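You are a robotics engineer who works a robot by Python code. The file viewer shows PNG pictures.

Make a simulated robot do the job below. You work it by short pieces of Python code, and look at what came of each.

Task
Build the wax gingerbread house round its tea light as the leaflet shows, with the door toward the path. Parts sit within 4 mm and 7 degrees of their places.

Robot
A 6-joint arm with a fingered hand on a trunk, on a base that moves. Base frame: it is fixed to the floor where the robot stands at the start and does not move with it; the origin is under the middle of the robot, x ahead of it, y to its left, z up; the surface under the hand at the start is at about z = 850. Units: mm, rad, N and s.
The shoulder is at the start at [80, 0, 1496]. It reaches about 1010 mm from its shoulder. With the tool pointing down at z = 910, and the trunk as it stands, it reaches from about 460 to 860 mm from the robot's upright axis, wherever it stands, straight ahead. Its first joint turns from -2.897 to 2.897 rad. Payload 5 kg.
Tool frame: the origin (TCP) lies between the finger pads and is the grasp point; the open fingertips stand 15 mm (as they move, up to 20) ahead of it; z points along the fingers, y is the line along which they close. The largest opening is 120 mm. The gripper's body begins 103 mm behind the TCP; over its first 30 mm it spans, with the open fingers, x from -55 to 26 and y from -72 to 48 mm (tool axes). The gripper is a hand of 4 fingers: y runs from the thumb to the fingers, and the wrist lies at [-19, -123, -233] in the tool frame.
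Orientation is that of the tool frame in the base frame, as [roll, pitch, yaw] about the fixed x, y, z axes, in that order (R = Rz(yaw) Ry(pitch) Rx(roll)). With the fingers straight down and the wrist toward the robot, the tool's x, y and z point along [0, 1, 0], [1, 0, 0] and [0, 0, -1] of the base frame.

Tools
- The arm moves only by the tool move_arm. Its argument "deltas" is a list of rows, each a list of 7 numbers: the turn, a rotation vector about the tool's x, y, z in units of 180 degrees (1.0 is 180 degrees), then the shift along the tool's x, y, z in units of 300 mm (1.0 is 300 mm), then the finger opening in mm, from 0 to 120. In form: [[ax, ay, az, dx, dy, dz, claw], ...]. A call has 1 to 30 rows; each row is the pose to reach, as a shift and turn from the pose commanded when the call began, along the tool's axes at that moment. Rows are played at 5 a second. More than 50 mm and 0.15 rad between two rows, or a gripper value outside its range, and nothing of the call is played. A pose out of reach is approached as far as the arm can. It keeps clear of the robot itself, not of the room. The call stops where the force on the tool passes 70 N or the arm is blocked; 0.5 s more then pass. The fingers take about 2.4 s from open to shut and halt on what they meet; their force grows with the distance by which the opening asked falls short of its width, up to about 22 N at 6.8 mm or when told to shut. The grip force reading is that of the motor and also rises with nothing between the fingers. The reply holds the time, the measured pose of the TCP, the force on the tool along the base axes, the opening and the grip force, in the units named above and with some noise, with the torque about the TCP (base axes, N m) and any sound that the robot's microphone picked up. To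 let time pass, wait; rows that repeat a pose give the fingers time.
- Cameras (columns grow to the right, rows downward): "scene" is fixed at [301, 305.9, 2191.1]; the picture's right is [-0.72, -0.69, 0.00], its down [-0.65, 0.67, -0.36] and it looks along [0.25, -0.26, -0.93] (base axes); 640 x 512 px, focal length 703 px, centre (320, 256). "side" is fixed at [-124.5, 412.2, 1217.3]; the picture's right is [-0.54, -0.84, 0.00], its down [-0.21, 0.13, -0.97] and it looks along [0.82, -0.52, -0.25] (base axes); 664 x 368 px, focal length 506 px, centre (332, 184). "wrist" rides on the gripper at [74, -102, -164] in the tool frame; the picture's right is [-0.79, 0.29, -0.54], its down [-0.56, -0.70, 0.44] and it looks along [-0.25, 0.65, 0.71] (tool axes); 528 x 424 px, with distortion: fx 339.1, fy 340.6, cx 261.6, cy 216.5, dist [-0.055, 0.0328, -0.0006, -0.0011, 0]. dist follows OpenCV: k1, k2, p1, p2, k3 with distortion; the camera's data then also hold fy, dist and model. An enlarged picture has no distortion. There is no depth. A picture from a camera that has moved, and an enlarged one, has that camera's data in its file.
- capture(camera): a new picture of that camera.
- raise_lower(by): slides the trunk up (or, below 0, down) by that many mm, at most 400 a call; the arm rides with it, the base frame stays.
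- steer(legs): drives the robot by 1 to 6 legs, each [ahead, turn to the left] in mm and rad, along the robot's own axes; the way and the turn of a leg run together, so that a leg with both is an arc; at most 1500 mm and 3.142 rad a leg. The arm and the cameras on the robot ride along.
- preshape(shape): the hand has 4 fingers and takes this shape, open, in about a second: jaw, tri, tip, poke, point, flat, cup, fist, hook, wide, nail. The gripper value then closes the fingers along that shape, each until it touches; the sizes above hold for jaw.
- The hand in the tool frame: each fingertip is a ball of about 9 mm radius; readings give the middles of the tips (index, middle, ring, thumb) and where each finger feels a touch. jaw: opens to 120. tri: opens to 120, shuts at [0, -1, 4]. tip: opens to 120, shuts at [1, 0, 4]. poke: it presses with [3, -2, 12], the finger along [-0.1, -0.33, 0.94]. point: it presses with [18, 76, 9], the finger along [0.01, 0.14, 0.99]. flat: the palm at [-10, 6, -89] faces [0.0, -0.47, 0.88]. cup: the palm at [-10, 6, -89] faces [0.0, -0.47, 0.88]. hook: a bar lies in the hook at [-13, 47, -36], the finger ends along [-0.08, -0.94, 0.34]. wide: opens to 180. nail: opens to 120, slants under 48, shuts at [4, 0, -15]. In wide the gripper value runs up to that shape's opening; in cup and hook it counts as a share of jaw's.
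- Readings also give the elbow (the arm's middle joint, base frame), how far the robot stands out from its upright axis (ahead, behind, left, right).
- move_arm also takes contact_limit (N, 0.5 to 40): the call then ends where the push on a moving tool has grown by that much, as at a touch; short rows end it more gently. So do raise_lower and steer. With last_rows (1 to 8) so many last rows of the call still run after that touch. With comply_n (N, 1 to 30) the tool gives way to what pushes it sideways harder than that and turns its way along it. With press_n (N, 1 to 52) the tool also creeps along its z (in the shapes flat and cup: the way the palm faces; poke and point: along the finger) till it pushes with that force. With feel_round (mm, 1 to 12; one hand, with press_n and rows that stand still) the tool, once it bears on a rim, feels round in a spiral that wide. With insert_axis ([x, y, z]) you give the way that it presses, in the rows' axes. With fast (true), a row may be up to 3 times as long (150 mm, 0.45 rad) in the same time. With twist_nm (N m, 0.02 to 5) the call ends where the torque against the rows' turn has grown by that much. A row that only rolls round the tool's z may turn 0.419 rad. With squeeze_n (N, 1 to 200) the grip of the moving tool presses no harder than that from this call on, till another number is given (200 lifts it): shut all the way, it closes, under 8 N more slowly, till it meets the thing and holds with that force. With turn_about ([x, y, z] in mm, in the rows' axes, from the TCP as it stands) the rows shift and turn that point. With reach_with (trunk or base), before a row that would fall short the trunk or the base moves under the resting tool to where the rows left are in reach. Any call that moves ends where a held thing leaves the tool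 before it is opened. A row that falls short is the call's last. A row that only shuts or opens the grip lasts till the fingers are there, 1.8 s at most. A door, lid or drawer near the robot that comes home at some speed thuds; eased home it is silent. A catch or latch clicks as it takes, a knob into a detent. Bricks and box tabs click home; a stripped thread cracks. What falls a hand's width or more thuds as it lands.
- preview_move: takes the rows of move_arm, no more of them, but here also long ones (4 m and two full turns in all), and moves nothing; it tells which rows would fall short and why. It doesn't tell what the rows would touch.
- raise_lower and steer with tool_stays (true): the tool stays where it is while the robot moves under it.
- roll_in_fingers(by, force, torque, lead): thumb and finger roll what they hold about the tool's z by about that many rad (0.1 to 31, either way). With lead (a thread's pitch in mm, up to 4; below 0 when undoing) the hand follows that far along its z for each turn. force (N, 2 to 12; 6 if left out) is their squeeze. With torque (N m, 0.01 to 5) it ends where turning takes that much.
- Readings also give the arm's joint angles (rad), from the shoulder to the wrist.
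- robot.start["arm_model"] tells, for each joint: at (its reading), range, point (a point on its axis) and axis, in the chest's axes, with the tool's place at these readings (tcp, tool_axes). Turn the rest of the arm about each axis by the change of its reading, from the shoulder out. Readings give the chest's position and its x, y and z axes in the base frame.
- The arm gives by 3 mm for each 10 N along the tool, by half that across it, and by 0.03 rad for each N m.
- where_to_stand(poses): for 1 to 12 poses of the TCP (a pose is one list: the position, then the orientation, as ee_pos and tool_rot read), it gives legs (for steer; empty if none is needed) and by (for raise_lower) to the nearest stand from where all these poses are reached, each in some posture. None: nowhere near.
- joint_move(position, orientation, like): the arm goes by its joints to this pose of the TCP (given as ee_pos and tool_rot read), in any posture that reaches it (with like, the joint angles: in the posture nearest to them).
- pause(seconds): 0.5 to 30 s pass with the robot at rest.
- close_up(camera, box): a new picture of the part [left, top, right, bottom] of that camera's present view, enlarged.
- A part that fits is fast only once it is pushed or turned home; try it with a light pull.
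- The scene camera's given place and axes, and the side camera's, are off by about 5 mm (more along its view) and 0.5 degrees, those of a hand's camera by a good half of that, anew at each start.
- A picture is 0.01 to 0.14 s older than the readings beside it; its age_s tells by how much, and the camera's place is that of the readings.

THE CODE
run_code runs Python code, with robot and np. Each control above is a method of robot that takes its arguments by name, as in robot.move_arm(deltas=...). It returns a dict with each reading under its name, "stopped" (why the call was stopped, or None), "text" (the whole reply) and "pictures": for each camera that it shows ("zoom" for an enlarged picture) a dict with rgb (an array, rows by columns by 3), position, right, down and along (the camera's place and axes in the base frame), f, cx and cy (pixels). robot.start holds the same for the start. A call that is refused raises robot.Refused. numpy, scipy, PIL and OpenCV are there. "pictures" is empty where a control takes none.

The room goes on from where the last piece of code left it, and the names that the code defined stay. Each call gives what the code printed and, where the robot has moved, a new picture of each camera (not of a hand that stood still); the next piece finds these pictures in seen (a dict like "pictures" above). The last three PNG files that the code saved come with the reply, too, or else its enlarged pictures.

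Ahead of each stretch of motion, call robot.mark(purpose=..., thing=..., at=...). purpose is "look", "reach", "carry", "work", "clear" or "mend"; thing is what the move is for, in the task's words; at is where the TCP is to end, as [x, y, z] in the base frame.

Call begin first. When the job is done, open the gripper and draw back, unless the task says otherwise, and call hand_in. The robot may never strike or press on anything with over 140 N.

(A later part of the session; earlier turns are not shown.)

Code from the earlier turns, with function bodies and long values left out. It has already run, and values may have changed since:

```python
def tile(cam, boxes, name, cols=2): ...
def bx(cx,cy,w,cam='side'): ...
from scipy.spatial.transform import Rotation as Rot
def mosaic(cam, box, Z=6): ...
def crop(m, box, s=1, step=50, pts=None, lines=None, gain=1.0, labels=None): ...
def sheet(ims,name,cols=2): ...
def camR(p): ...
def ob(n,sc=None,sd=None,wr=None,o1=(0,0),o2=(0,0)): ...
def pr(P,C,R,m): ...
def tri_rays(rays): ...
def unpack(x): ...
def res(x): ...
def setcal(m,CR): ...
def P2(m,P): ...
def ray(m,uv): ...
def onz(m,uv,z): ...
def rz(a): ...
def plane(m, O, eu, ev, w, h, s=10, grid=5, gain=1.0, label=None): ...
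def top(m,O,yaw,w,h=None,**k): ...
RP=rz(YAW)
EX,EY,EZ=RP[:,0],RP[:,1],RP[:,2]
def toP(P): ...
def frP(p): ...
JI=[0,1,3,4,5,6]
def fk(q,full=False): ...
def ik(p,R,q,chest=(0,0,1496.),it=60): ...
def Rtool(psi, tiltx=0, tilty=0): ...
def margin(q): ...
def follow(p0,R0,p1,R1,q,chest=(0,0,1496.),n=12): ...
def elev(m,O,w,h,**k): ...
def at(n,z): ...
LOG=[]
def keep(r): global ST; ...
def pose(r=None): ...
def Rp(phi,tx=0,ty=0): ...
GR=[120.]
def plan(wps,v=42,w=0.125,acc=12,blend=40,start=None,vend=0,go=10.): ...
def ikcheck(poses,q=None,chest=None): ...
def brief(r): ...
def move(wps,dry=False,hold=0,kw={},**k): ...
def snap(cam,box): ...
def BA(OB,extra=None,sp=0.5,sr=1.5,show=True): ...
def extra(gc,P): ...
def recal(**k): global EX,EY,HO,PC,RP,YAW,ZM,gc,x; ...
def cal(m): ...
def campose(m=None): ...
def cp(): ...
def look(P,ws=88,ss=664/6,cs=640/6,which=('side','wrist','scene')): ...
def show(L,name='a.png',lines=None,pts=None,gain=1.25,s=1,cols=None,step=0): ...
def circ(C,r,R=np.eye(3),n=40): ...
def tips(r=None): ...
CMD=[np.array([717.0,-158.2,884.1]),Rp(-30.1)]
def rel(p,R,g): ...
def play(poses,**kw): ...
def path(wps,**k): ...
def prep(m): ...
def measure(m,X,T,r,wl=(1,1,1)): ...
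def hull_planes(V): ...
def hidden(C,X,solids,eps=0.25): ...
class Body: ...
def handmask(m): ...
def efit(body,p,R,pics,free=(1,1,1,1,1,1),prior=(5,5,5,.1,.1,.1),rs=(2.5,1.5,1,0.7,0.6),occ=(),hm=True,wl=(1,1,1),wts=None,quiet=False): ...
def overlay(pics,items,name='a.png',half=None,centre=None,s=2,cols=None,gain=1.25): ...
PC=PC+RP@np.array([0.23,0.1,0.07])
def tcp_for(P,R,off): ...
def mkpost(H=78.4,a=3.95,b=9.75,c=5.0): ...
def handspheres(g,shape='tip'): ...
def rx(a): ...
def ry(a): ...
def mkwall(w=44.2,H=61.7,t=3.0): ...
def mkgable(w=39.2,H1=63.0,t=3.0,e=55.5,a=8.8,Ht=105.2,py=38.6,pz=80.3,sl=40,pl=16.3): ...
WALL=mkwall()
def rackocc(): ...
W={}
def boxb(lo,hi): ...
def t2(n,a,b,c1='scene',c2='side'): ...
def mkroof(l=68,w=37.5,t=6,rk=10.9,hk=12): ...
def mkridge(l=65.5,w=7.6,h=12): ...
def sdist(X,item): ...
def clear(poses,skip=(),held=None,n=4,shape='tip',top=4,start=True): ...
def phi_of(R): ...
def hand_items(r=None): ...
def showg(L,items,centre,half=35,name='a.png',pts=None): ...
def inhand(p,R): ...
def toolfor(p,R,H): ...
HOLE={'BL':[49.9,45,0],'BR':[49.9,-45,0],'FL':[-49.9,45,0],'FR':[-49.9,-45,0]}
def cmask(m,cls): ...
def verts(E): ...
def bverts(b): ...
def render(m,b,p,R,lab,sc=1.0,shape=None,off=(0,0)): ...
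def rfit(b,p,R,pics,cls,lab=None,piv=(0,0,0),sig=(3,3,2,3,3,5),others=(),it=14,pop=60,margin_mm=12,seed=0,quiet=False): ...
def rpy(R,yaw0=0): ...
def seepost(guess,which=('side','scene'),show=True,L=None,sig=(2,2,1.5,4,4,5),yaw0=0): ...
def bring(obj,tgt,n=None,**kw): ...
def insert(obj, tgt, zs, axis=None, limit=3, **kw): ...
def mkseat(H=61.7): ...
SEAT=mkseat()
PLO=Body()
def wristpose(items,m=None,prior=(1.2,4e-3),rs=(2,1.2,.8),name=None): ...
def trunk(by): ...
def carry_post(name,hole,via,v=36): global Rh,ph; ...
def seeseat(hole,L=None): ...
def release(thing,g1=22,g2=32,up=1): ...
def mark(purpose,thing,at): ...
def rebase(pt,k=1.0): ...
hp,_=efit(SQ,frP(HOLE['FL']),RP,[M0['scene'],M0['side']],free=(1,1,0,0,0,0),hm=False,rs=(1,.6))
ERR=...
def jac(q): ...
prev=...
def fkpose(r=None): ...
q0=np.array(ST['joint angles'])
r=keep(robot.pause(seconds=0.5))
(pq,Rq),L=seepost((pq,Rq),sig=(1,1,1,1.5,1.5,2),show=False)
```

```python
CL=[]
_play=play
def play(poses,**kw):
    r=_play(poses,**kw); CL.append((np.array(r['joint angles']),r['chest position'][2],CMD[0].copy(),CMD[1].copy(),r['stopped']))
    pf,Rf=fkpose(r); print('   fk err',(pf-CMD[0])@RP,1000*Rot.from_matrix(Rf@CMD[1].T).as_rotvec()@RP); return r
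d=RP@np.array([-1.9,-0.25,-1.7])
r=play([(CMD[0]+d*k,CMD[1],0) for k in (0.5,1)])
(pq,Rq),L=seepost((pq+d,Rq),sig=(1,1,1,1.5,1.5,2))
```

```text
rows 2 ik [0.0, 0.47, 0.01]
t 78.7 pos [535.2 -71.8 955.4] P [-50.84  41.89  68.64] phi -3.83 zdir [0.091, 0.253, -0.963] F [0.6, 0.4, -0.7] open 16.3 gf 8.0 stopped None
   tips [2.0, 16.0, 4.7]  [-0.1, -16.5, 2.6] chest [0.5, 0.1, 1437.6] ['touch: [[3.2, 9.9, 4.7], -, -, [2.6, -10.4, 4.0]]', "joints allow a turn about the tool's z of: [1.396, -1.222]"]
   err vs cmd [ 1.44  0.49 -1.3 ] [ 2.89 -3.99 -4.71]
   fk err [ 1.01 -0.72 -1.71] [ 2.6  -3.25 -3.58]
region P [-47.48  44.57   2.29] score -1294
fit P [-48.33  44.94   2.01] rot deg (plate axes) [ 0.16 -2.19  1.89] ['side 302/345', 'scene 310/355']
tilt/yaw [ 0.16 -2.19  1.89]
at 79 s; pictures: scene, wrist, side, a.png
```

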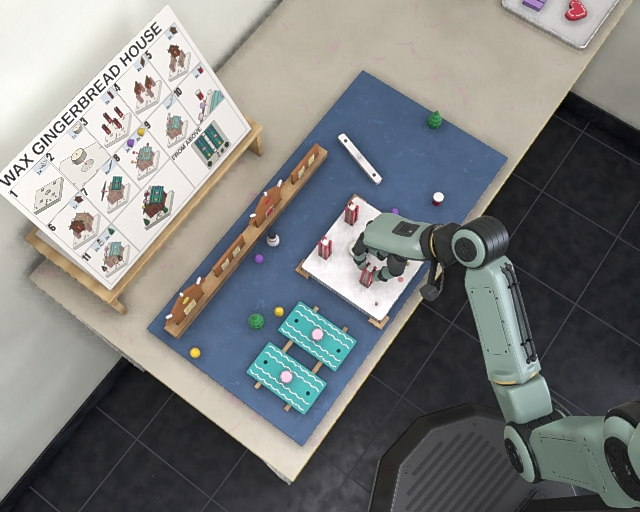

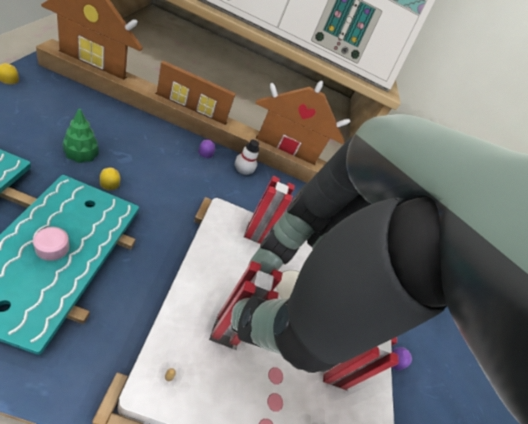

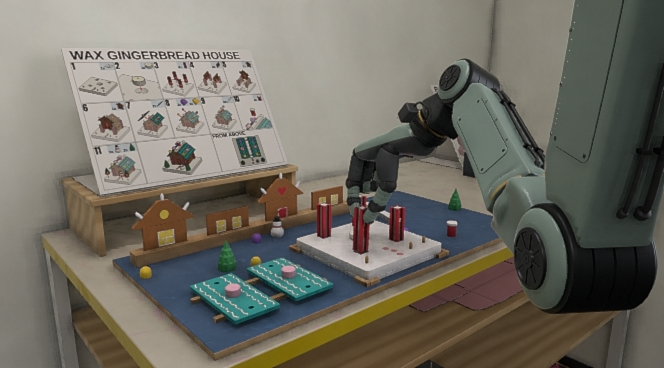

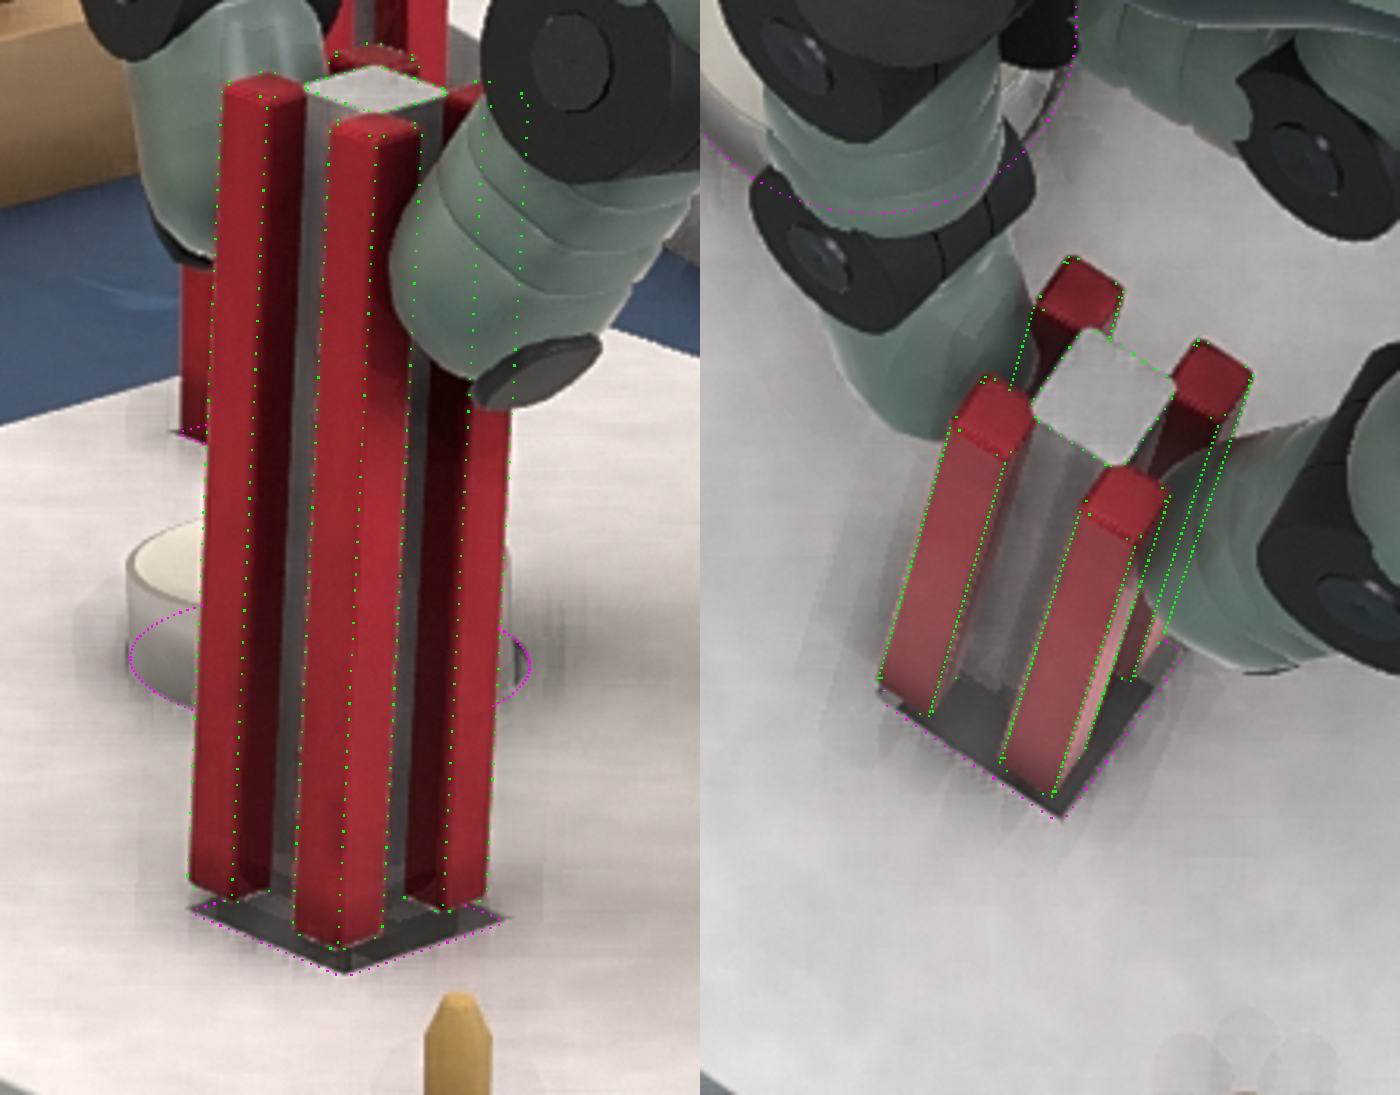

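```python
tg=(hp+RP@[0.2,0,1.8],RP)
r=bring((pq,Rq),tg,n=3)
(pq,Rq),L=seepost(tg,sig=(1,1,1,1.5,1.5,2))
```

```text
rows 3 ik [0.0, 0.45, 0.03]
t 79.6 pos [536.8 -71.9 954.8] P [-49.27  41.57  68.04] phi -5.33 zdir [0.056, 0.249, -0.967] F [0.6, 0.6, -0.2] open 16.3 gf 8.2 stopped None
   tips [2.0, 16.0, 4.7]  [-0.1, -16.5, 2.6] chest [0.9, -0.0, 1437.6] ['touch: [[2.7, 10.3, 5.4], -, -, [3.0, -10.1, 3.7]]', "joints allow a turn about the tool's z of: [1.396, -1.222]"]
   err vs cmd [ 1.97 -0.05 -1.8 ] [2.75 1.53 1.61]
   fk err [ 1.11 -0.38 -1.64] [4.55 2.08 1.65]
region P [-49.1   44.27   1.81] score -1329
fit P [-50.03  44.71   1.46] rot deg (plate axes) [0.15 0.35 0.27] ['side 297/343', 'scene 307/344']
tilt/yaw [0.15 0.35 0.27]
at 80 s; pictures: scene, wrist, side, a.png
```

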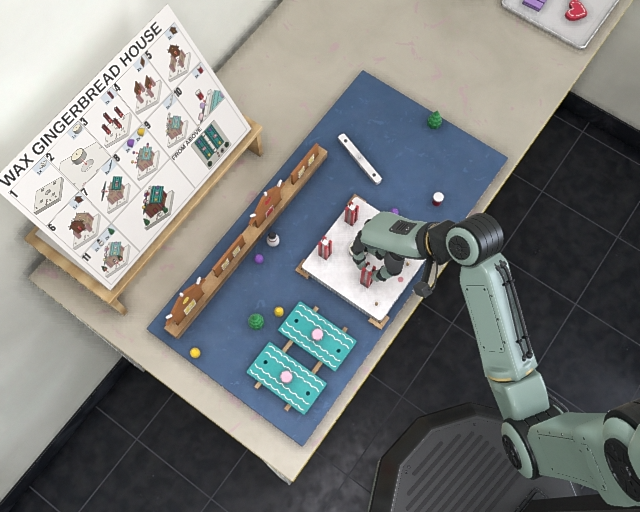

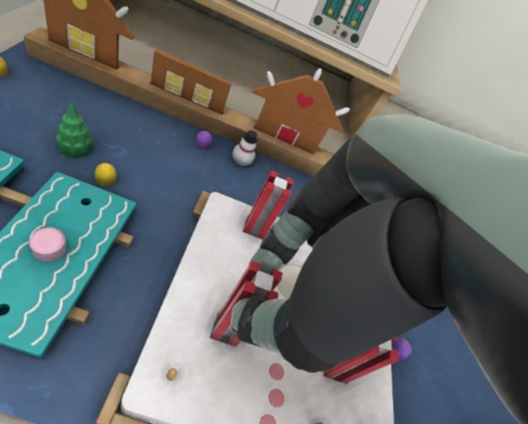

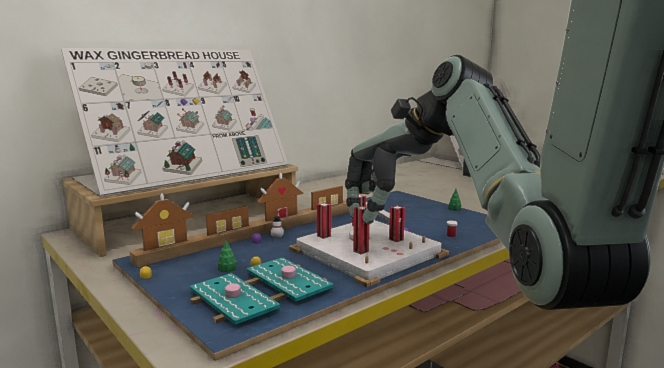

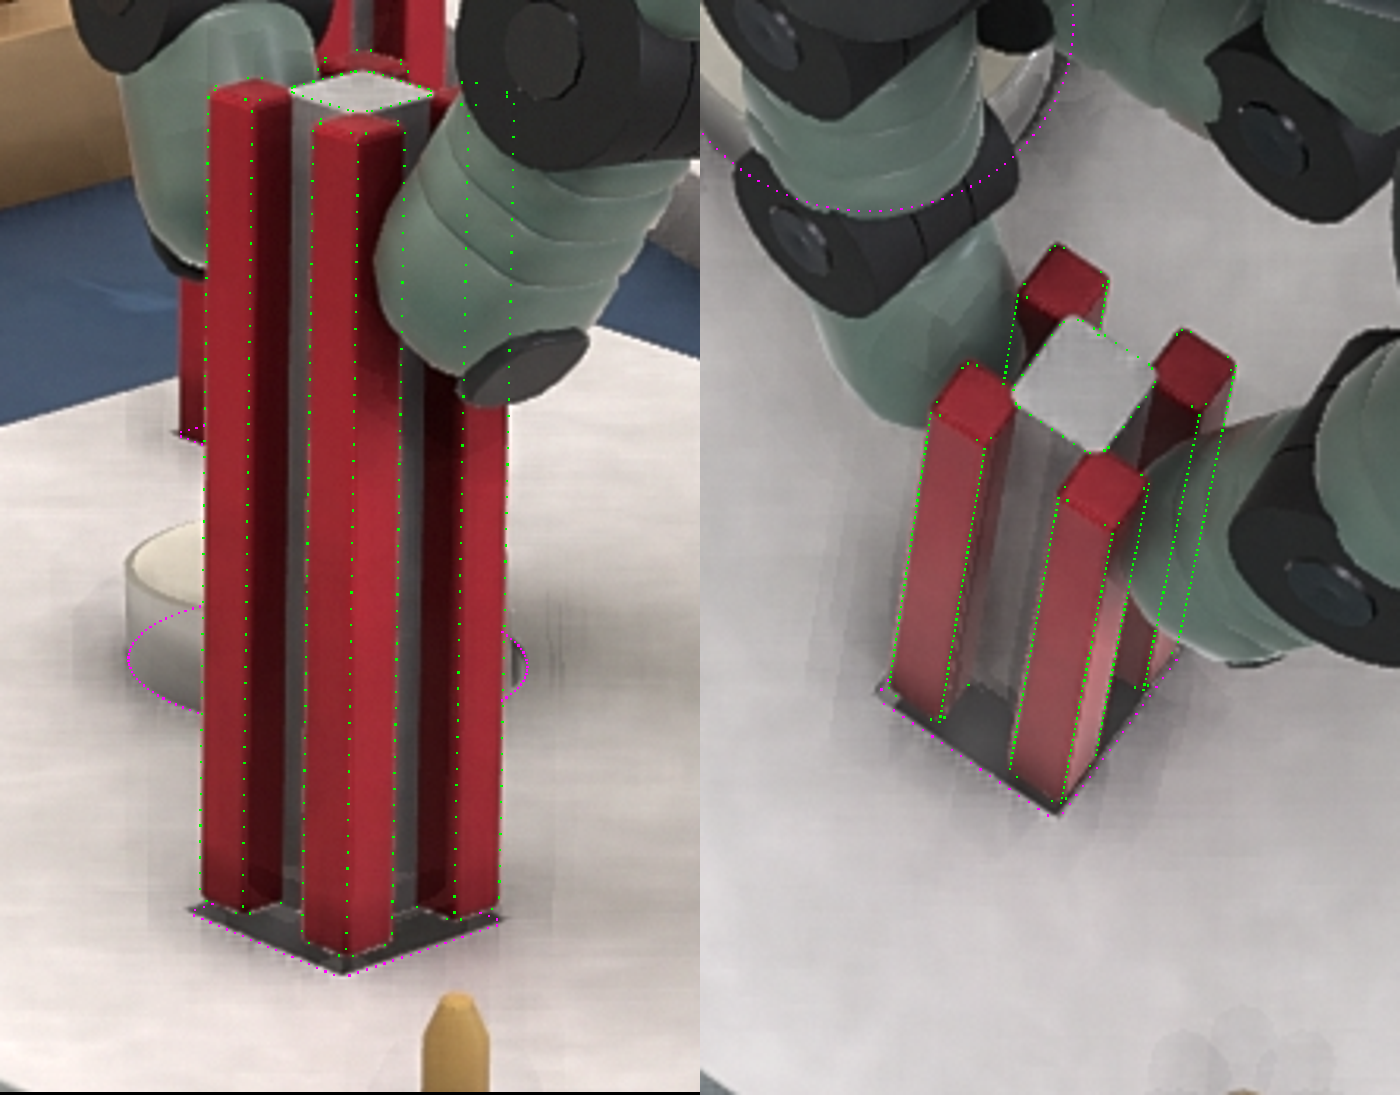

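```python
r=insert((pq,Rq),(np.r_[pq[:2]+EX[:2]*0.15,PC[2]],Rq),[0.5,-0.7,-2.2,-4.5,-7.5,-10.5,-13,-14.7,-16,-16.8],limit=2.5)
q=seeseat('FL')
```

```text
rows 10 ik [0.0, 0.45, 0.01]
t 81.9 pos [535.2 -72.  936.1] P [-50.87  41.69  49.34] phi -5.33 zdir [0.056, 0.249, -0.967] F [-0.4, 0.2, 2.9] open 14.8 gf 7.8 stopped None
   tips [2.0, 16.0, 4.7]  [0.6, -16.7, 2.8] chest [0.5, -0.0, 1437.6] ['touch: [[2.5, 10.1, 5.0], -, -, [3.6, -10.0, 4.1]]', "joints allow a turn about the tool's z of: [1.396, -1.222]"]
   err vs cmd [ 0.22 -0.17 -2.24] [2.75 1.53 1.61]
   fk err [ 1.04 -0.73 -0.66] [2.63 1.31 1.79]
region P [-49.83  44.33   0.11] score -1102
fit P [-49.91  45.17   0.4 ] rot deg (plate axes) [-0.06  0.3  -0.99] ['side 235/262', 'scene 246/274']
at 82 s; pictures: scene, wrist, side, a.png
```

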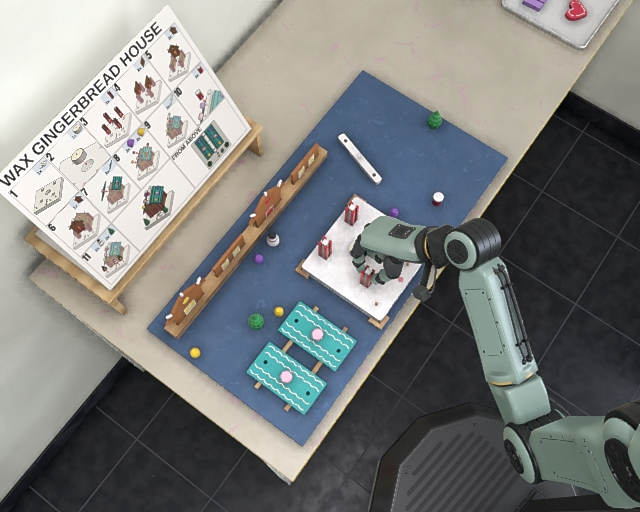

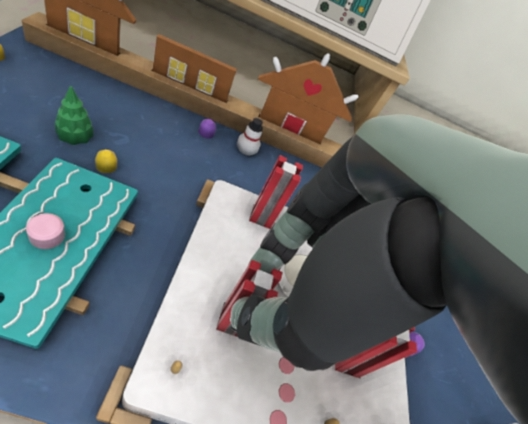

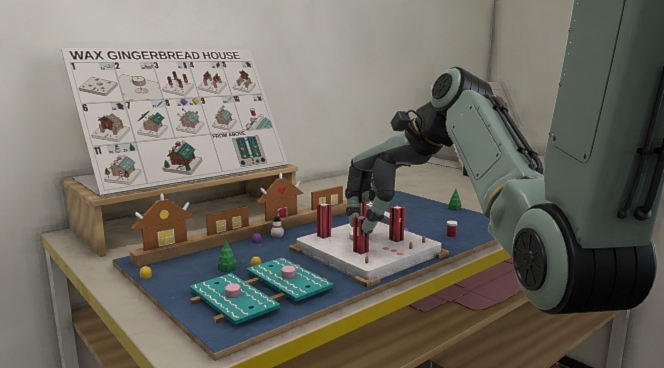

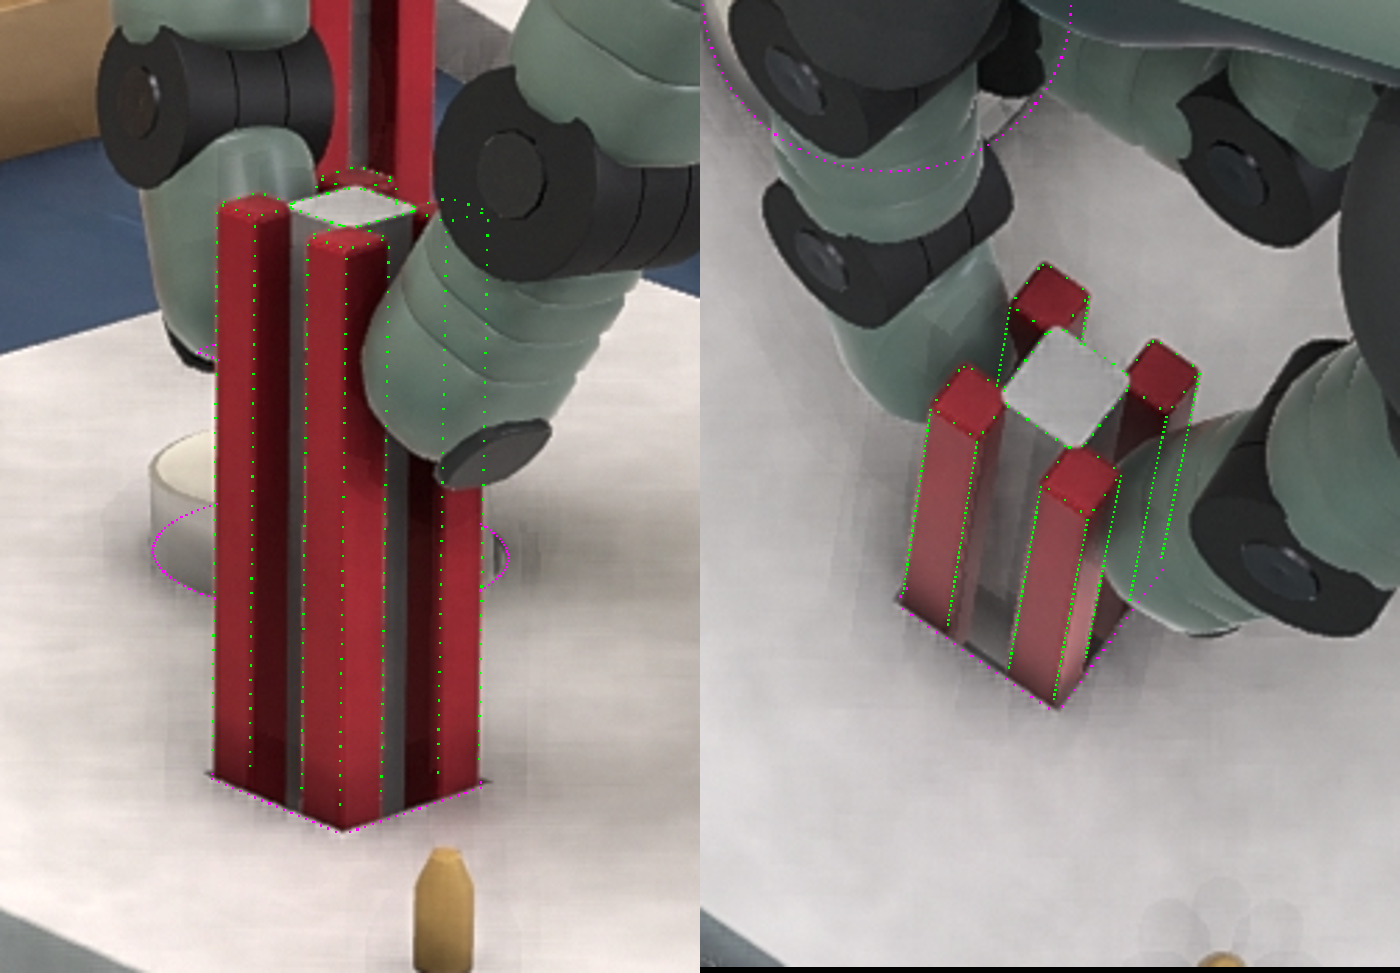

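```python
W['postFL']=[SEAT,*q]
release('corner post')
mark('clear','corner post',CMD[0]+[0,0,90])
r=trunk(90)
mark('reach','side wall',frP([196,-85,35]))
r=keep(robot.preshape(shape='tri')); GR[0]=120.; print(r['text'])
for n,P,phi in [('wR',frP([196,-85,32]),0),('wpl',frP([0,45,125]),-90),('wpr',frP([0,-45,125]),-90),('wpl+',frP([0,45,125]),90),('wpr+',frP([0,-45,125]),90),('wpl+',frP([0,45,55]),90),('wpr+',frP([0,-45,55]),90)]:
    s=''
    for hz in (1561,1527):
        q,e,mm=follow(CMD[0],CMD[1],P,Rp(phi),np.array(ST['joint angles']),(0,0,hz),20)
        q,e=ik(P,Rp(phi),q,(0,0,hz))
        s+=f' {hz}:'+(f'{margin(q):.2f}/e{q[3]:.2f}' if e<1 else '----------')
    print(f'{n:4s}',s)
Lh=look(CMD[0]+[0,0,40],ss=190,cs=150,which=('side','scene'))
show(Lh,'a.png',gain=1.5)
```

```text
rows 2 ik [0.0, 0.5, 0.01]
t 83.6 pos [535.1 -71.9 936. ] P [-50.95  41.8   49.24] phi -5.30 zdir [0.054, 0.249, -0.967] F [0.2, 0.9, 0.2] open 29.6 gf 0.0 stopped None
   tips [0.7, 25.4, 4.7]  [-0.2, -26.0, 2.6] chest [0.7, -0.0, 1437.6] ["joints allow a turn about the tool's z of: [1.396, -1.222]"]
   err vs cmd [ 0.12 -0.07 -3.34] [2.65 3.46 2.11]
   fk err [ 0.86 -0.54 -1.71] [4.21 2.45 0.7 ]
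t 85.2 pos [ 536.5  -71.4 1027.8] P [-49.5   42.11 141.04] phi -5.30 zdir [0.054, 0.249, -0.967] F [0.7, -0.7, -0.5] open 30.7 gf 0.0 stopped None
   tips [1.2, 25.9, 5.1]  [-0.2, -26.0, 2.6] chest [-1.2, -0.3, 1527.0] []
   err vs cmd [ 1.52  0.43 -1.54]
time_s: 86.2
ee_pos: [536.6, -71.4, 1028.3]
tool_rot: [3.107, -0.256, 1.623]
force: [-0.5, 0.0, -0.4]
wrist_torque: [0.0, -0.03, 0.04]
opening: 110.4
grasp_force: 0.1
shape: tri
fingertips: [[9.9, 65.7, 5.0], [-11.3, 65.1, 5.6], [-33.0, -7.6, -65.6], [-0.1, -67.3, 1.6]]
joint angles: [0.442, 0.017, 0.0, 2.035, 0.492, -1.511, -0.293]
elbow: [122.5, -20.0, 1123.8]
trunk travel left (down, up): [-807.0, 33.0]
robot x, y, heading: [0.9, -1.3, -0.001]
stands out: [627.0, 296.0, 338.0, 338.0]
chest position: [-1.4, -0.2, 1527.1]
chest axes: [[1.0, 0.0, 0.0], [0.0, 1.0, 0.0], [0.0, 0.0, 1.0]]
wR    1561:0.17/e0.21 1527:0.60/e0.64
wpl   1561:0.19/e1.64 1527:0.12/e1.71
wpr   1561:0.31/e1.60 1527:0.24/e1.68
wpl+  1561:0.02/e1.25 1527:----------
wpr+  1561:0.03/e1.01 1527:----------
wpl+  1561:0.19/e1.03 1527:0.10/e1.15
wpr+  1561:0.24/e0.72 1527:0.13/e0.88
at 86 s; pictures: scene, wrist, side, a.png
```

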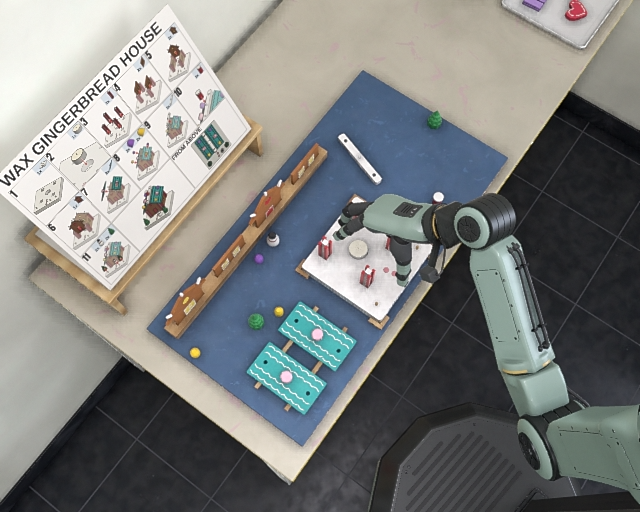

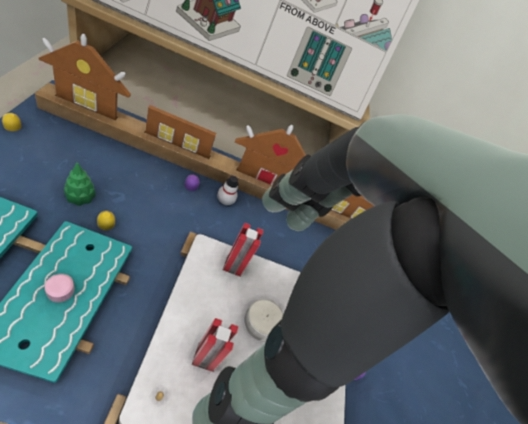

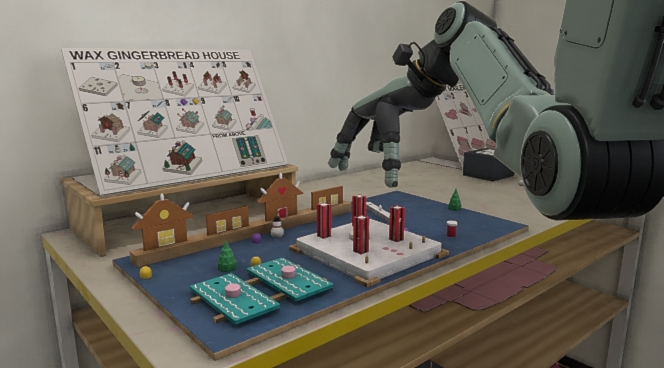

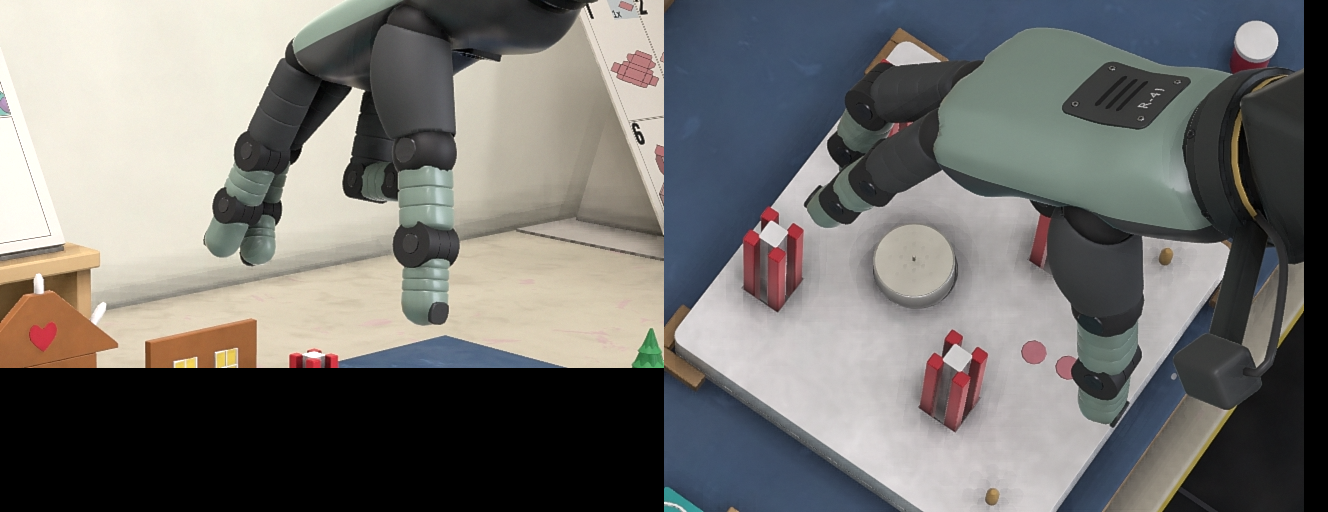

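```python
_hs=handspheres
def handspheres(g,shape=None):
    shape=shape or SHAPE[0]
    if shape=='tip': return _hs(g)
    k=(g-48)/2
    ch=[[([10,33+k,4.5],9),([11,43+.75*k,-15],11),([12,49+.4*k,-43],13),([13,36,-92],14)],
        [([-11,33+k,5],9),([-11,45+.75*k,-14],11),([-12,55+.4*k,-42],13),([-12,38,-92],14)],
        [([0,-35-k,3.7],9.5),([4,-46-.8*k,-23],12),([5,-50-.45*k,-64],13),([7,-43-.2*k,-88],18),([8,-33,-112],18)],
        [([-33,-8,-68],9),([-34,6,-48],11),([-35,35,-45],13),([-36,32,-92],14)]]
    S=[np.r_[np.array(a)*(1-t)+np.array(b)*t,ra*(1-t)+rb*t] for c in ch for (a,ra),(b,rb) in zip(c[:-1],c[1:]) for t in np.linspace(0,1,5)]
    return np.array(S+[[74,-102,-164,20],[-15,-30,-135,32],[-19,-80,-170,38],[-19,-123,-233,50]])
SHAPE=['tri']
def clear(poses,skip=(),held=None,n=4,top=4,start=True,ok=(),need=None):
    P=([(CMD[0],CMD[1],GR[0])] if start else [])+list(poses); out={}
    if held: Xb=np.vstack([np.array(held[0].X).reshape(-1,3)[::2]]+bverts(held[0]))@held[2].T+held[1]
    for (p0,R0,g0),(p1,R1,g1) in zip(P[:-1],P[1:]):
        rv=Rot.from_matrix(R0.T@R1).as_rotvec()
        for t in np.arange(1,n+1)/n:
            p=p0+(p1-p0)*t; R=R0@Rot.from_rotvec(rv*t).as_matrix(); g=g0+(g1-g0)*t
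            S=handspheres(max(g,held[3] if held else 0)); X=S[:,:3]@R.T+p
            for k,it in W.items():
                if k in skip: continue
                out[k]=min(out.get(k,1e9),(sdist(X,it)-S[:,3]).min())
                if held: out['held-'+k]=min(out.get('held-'+k,1e9),sdist(Xb@R.T+p,it).min())
    srt=sorted(out.items(),key=lambda a:a[1]); print('clear',[(k,round(float(v),1)) for k,v in srt[:top]])
    if need is not None: assert all(v>=need or k in ok for k,v in srt),'too close'
def refit_posts():
    Ls={'side':cal(mosaic('side',[305,185,425,262])),'scene':cal(mosaic('scene',[298,192,410,300]))}
    pp,Rr=efit(PLO,PC,RP,list(Ls.values()),free=(1,1,0,0,0,1),rs=(1,.6))
    for h in HOLE:
        occ=[hull_planes(np.array([W['post'+k][1]+RP@[a,b_,z] for a in(-10.5,10.5) for b_ in (-10.5,10.5) for z in (0,62.5)])) for k in HOLE if k!=h]
        W['post'+h]=[SEAT,*efit(SEAT,W['post'+h][1],RP,list(Ls.values()),wl=(0.5,1.5,1),rs=(1.5,1,.6),occ=occ,quiet=True)]
        b,p,R=W['post'+h]; print(h,'foot',toP(p),'top',toP(p+R[:,2]*61.7),'yaw %.1f'%phi_of(R))
    return Ls,pp,Rr
PINW=np.array([0,-2.0,4.3])
b,pw,Rw=W['wR']; Rg=Rp(0); g=tcp_for(pw+Rw@[0,0,61.7-10.5],Rg,PINW)
CMD[0]=CMD[0]+(fkpose()[0]-CMD[0])*0.7
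ps=path([(g+RP@[-20,0,70],Rg,40,35),(g+[0,0,24],Rg,26)])
clear(ps,need=4); mark('reach','side wall',g)
r=play(ps)
pt,Rt,m=wristpose([W['wR'],W['gF'],W['postBR'],W['postBL'],(PLO,PC,RP),W['snow']],name='a.png')
```

```text
clear [('wR', 9.3), ('stand', 30.7), ('postBR', 35.5), ('rack', 43.3)]
rows 14 ik [0.0, 0.5, 0.15]
t 89.7 pos [ 797.5 -162.9  942.3] P [196.62 -84.07  55.54] phi 0.04 zdir [-0.005, 0.003, -1.0] F [0.4, 0.8, -0.1] open 25.8 gf 0.0 stopped None
   tips [11.1, 21.8, 5.0] [-11.7, 21.3, 4.6] [-0.3, -21.4, 3.4] chest [-1.4, -0.3, 1527.1] ["joints allow a turn about the tool's z of: [1.222, -0.349]"]
   err vs cmd [-1.16  0.58 -1.96] [2.35 4.96 0.68]
   fk err [-1.38  0.3  -1.02] [3.72 2.73 2.11]
wrist fit 236 / 385 tool P [197.27 -84.72  56.51] vs CMD [-0.43  0.08 -0.99] rot [5.38 8.19 4.55] vs read [ 0.64 -0.65  0.97] vs given [ 0.18 -0.21  0.3 ]
at 90 s; pictures: scene, wrist, side, a.png
```

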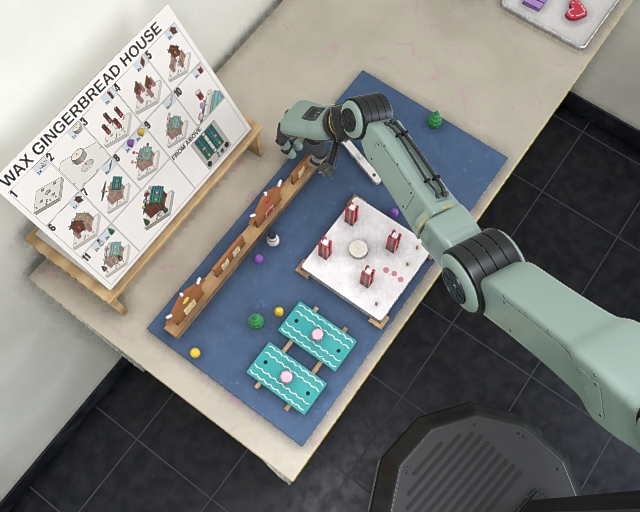

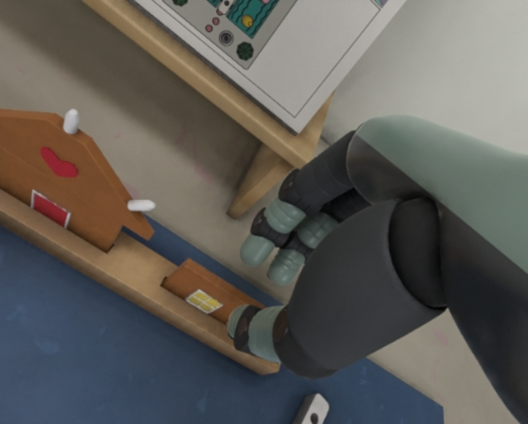

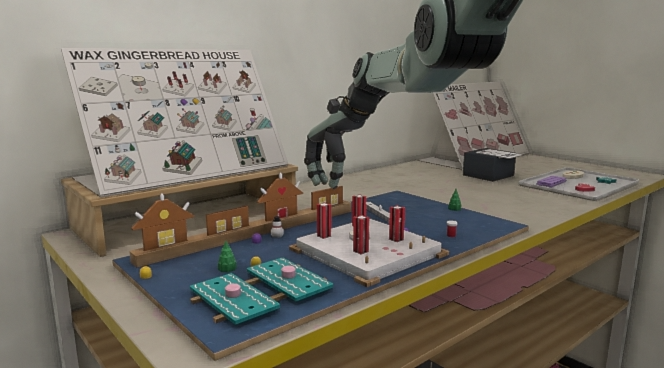

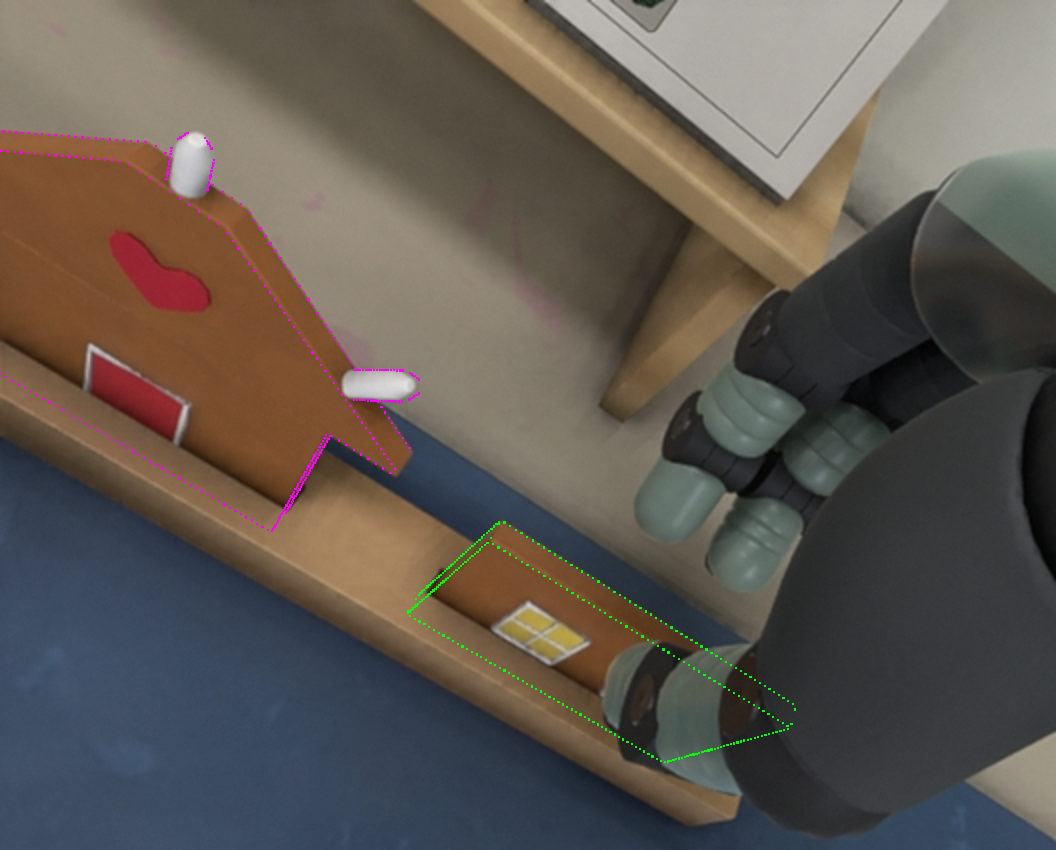

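```python
Ls,pp,Rr=refit_posts()
rebase(pt,0.7)
ps=path([(g+[0,0,12],Rg,23),(g,Rg,18)],v=14,acc=6)
r=play(ps+[(g,Rg,0),(g,Rg,0)],squeeze_n=10)
L=look(pw+[0,0,45],ws=200,which=('side','wrist'))
showg(L,[W['wR']],pw+[0,0,45],half=50,pts=tips()[[0,1,3]])
```

```text
fit P [ 0.47 -0.05  0.  ] rot deg (plate axes) [0.   0.   0.17] ['side 368/759', 'scene 434/759']
BL foot [50.27 44.99  0.28] top [50.4  44.92 61.97] yaw 0.1
BR foot [ 50.33 -44.78   0.22] top [ 50.63 -44.97  61.92] yaw 0.2
FL foot [-49.76  45.11   0.42] top [-49.52  44.88  62.12] yaw -0.4
FR foot [-49.81 -44.52   0.4 ] top [-49.5  -44.92  62.1 ] yaw 0.5
rows 7 ik [0.0, 0.58, 0.05]
t 92.7 pos [ 799.8 -163.2  920.2] P [198.86 -84.68  33.44] phi 0.04 zdir [-0.003, 0.003, -1.0] F [0.0, -0.4, 0.8] open 1.3 gf 10.2 stopped None
   tips [10.2, 8.4, 5.7] [-11.7, 8.8, 5.0] [0.4, -10.5, 3.1] chest [-1.3, -0.3, 1527.1] ['mean force: [-0.14, -0.09, -0.02]', 'touch: [[10.6, 2.7, 4.4], [-11.6, 3.1, 4.0], -, [0.7, -3.3, 3.5]]', "joints allow a turn about the tool's z of: [1.222, -0.175]"]
   err vs cmd [ 1.14  0.28 -0.06] [2.62 2.98 0.68]
   fk err [0.49 0.65 0.13] [3.04 2.14 1.79]
at 93 s; pictures: scene, wrist, side, a.png
```

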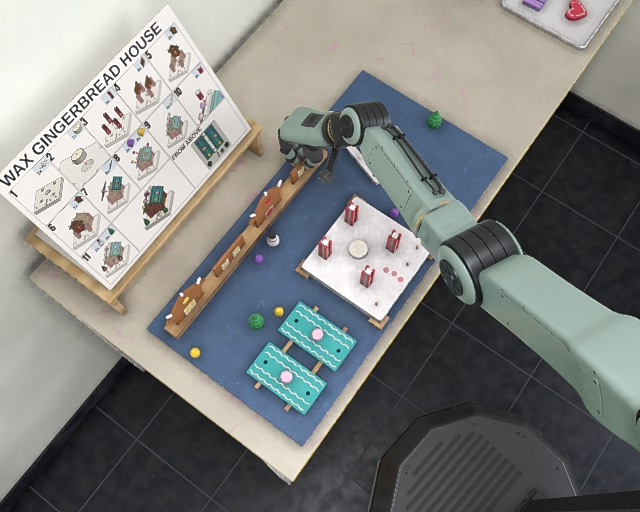

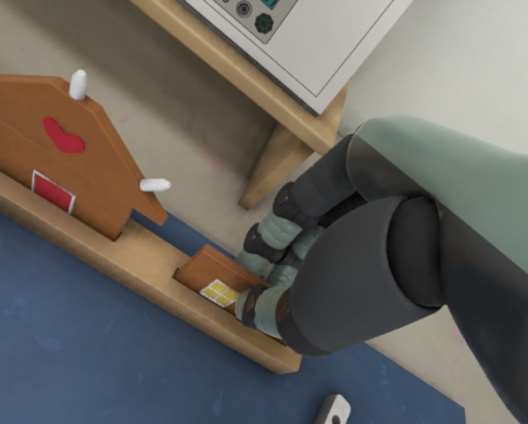

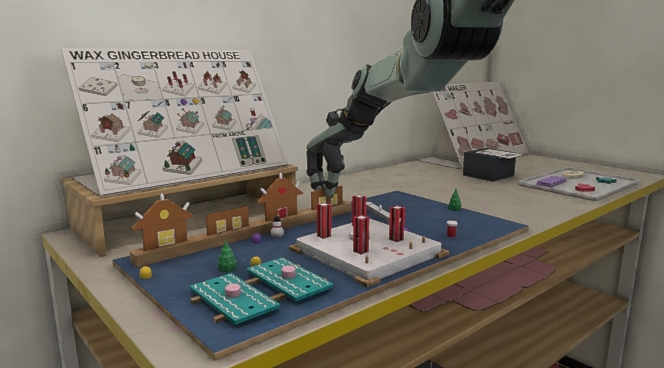

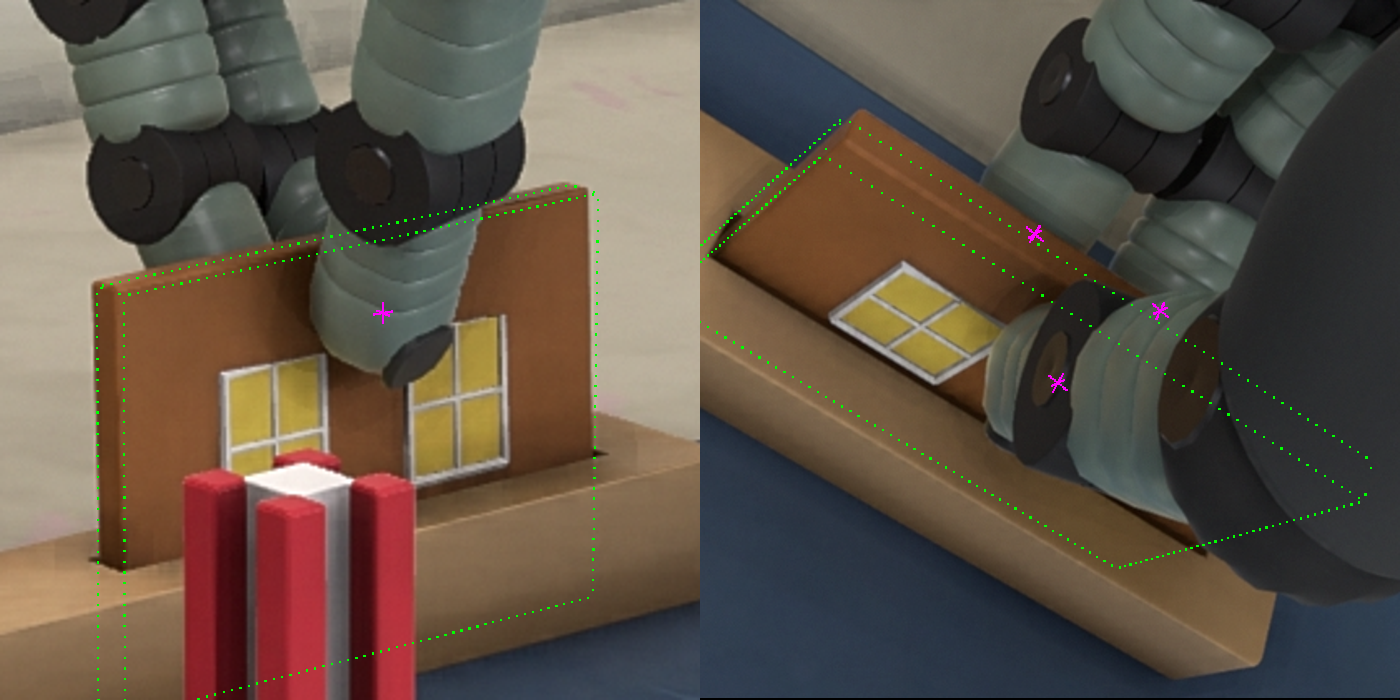

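```python
def ptop(h): b,p,R=W['post'+h]; return p+R[:,2]*61.7
def slot(h1,h2):
    a,b=ptop(h1),ptop(h2); d=a-b; c=(a+b)/2; c[2]=PC[2]+62.0
    return c,rz(np.degrees(np.arctan2(d[1],d[0]))-90)   # local y from h2 to h1
H=inhand(pw+EX*1.0,Rw@ry(1)); W.pop('wR')
sc_,sR=slot('BR','FR'); print(toP(sc_),phi_of(sR))
ph,Rh=toolfor(sc_+[0,0,8],sR,H)
ps=path([(CMD[0]+[0,0,48],None,0,16),(frP([140,-80,122]),Rp(-25),0,40),(ph+[0,0,8],Rh,0,8),(ph,Rh,0)],v=32,acc=7)
clear(ps,held=(WALL,*H,4),top=6,need=6,ok=('held-rack','held-mat'))
print(robot.preview_move(deltas=[rel(*q) for q in ps])['text'])
mark('carry','side wall',ph-[0,0,70])
r=play(ps)
L=look(sc_+[0,0,20],ws=260,ss=130,cs=130)
overlay(list(L.values()),[(WALL,sc_+[0,0,8],sR),W['postBR'],W['postFR']],half=65,centre=sc_+[0,0,20])
```

```text
[  0.57 -44.94  62.  ] -90.02583281238898
clear [('held-rack', -11.1), ('held-mat', 0.8), ('held-postFR', 7.9), ('held-postBR', 8.0), ('rack', 20.3), ('held-gF', 22.5)]
every row is in reach
fingertips at the last pose, as now bent (base frame): [[611.0, -158.0, 1007.0], [588.0, -162.0, 1007.0], [565.0, -147.0, 1085.0], [597.0, -140.0, 1009.0]]
rows 20 ik [0.0, 0.23, 0.17]
t 97.0 pos [ 597.6 -150.1 1012.2] P [  0.32 -44.18 125.44] phi -90.03 zdir [-0.006, -0.012, -1.0] F [-0.4, 0.1, -0.7] open 0.9 gf 10.2 stopped None
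   tips [10.2, 8.4, 5.7] [-11.3, 10.2, 4.5] [-0.1, -10.5, 4.0] chest [-1.4, -0.2, 1527.1] ['touch: [[11.7, 3.5, 3.8], [-11.1, 2.7, 3.7], -, [0.1, -3.0, 4.3]]', "joints allow a turn about the tool's z of: [0.349, -2.967]"]
   err vs cmd [-0.35  0.79 -0.06] [-2.15  4.93  4.39]
   fk err [0.45 0.28 1.3 ] [-2.55  3.08  5.32]
at 97 s; pictures: scene, wrist, side, a.png
```

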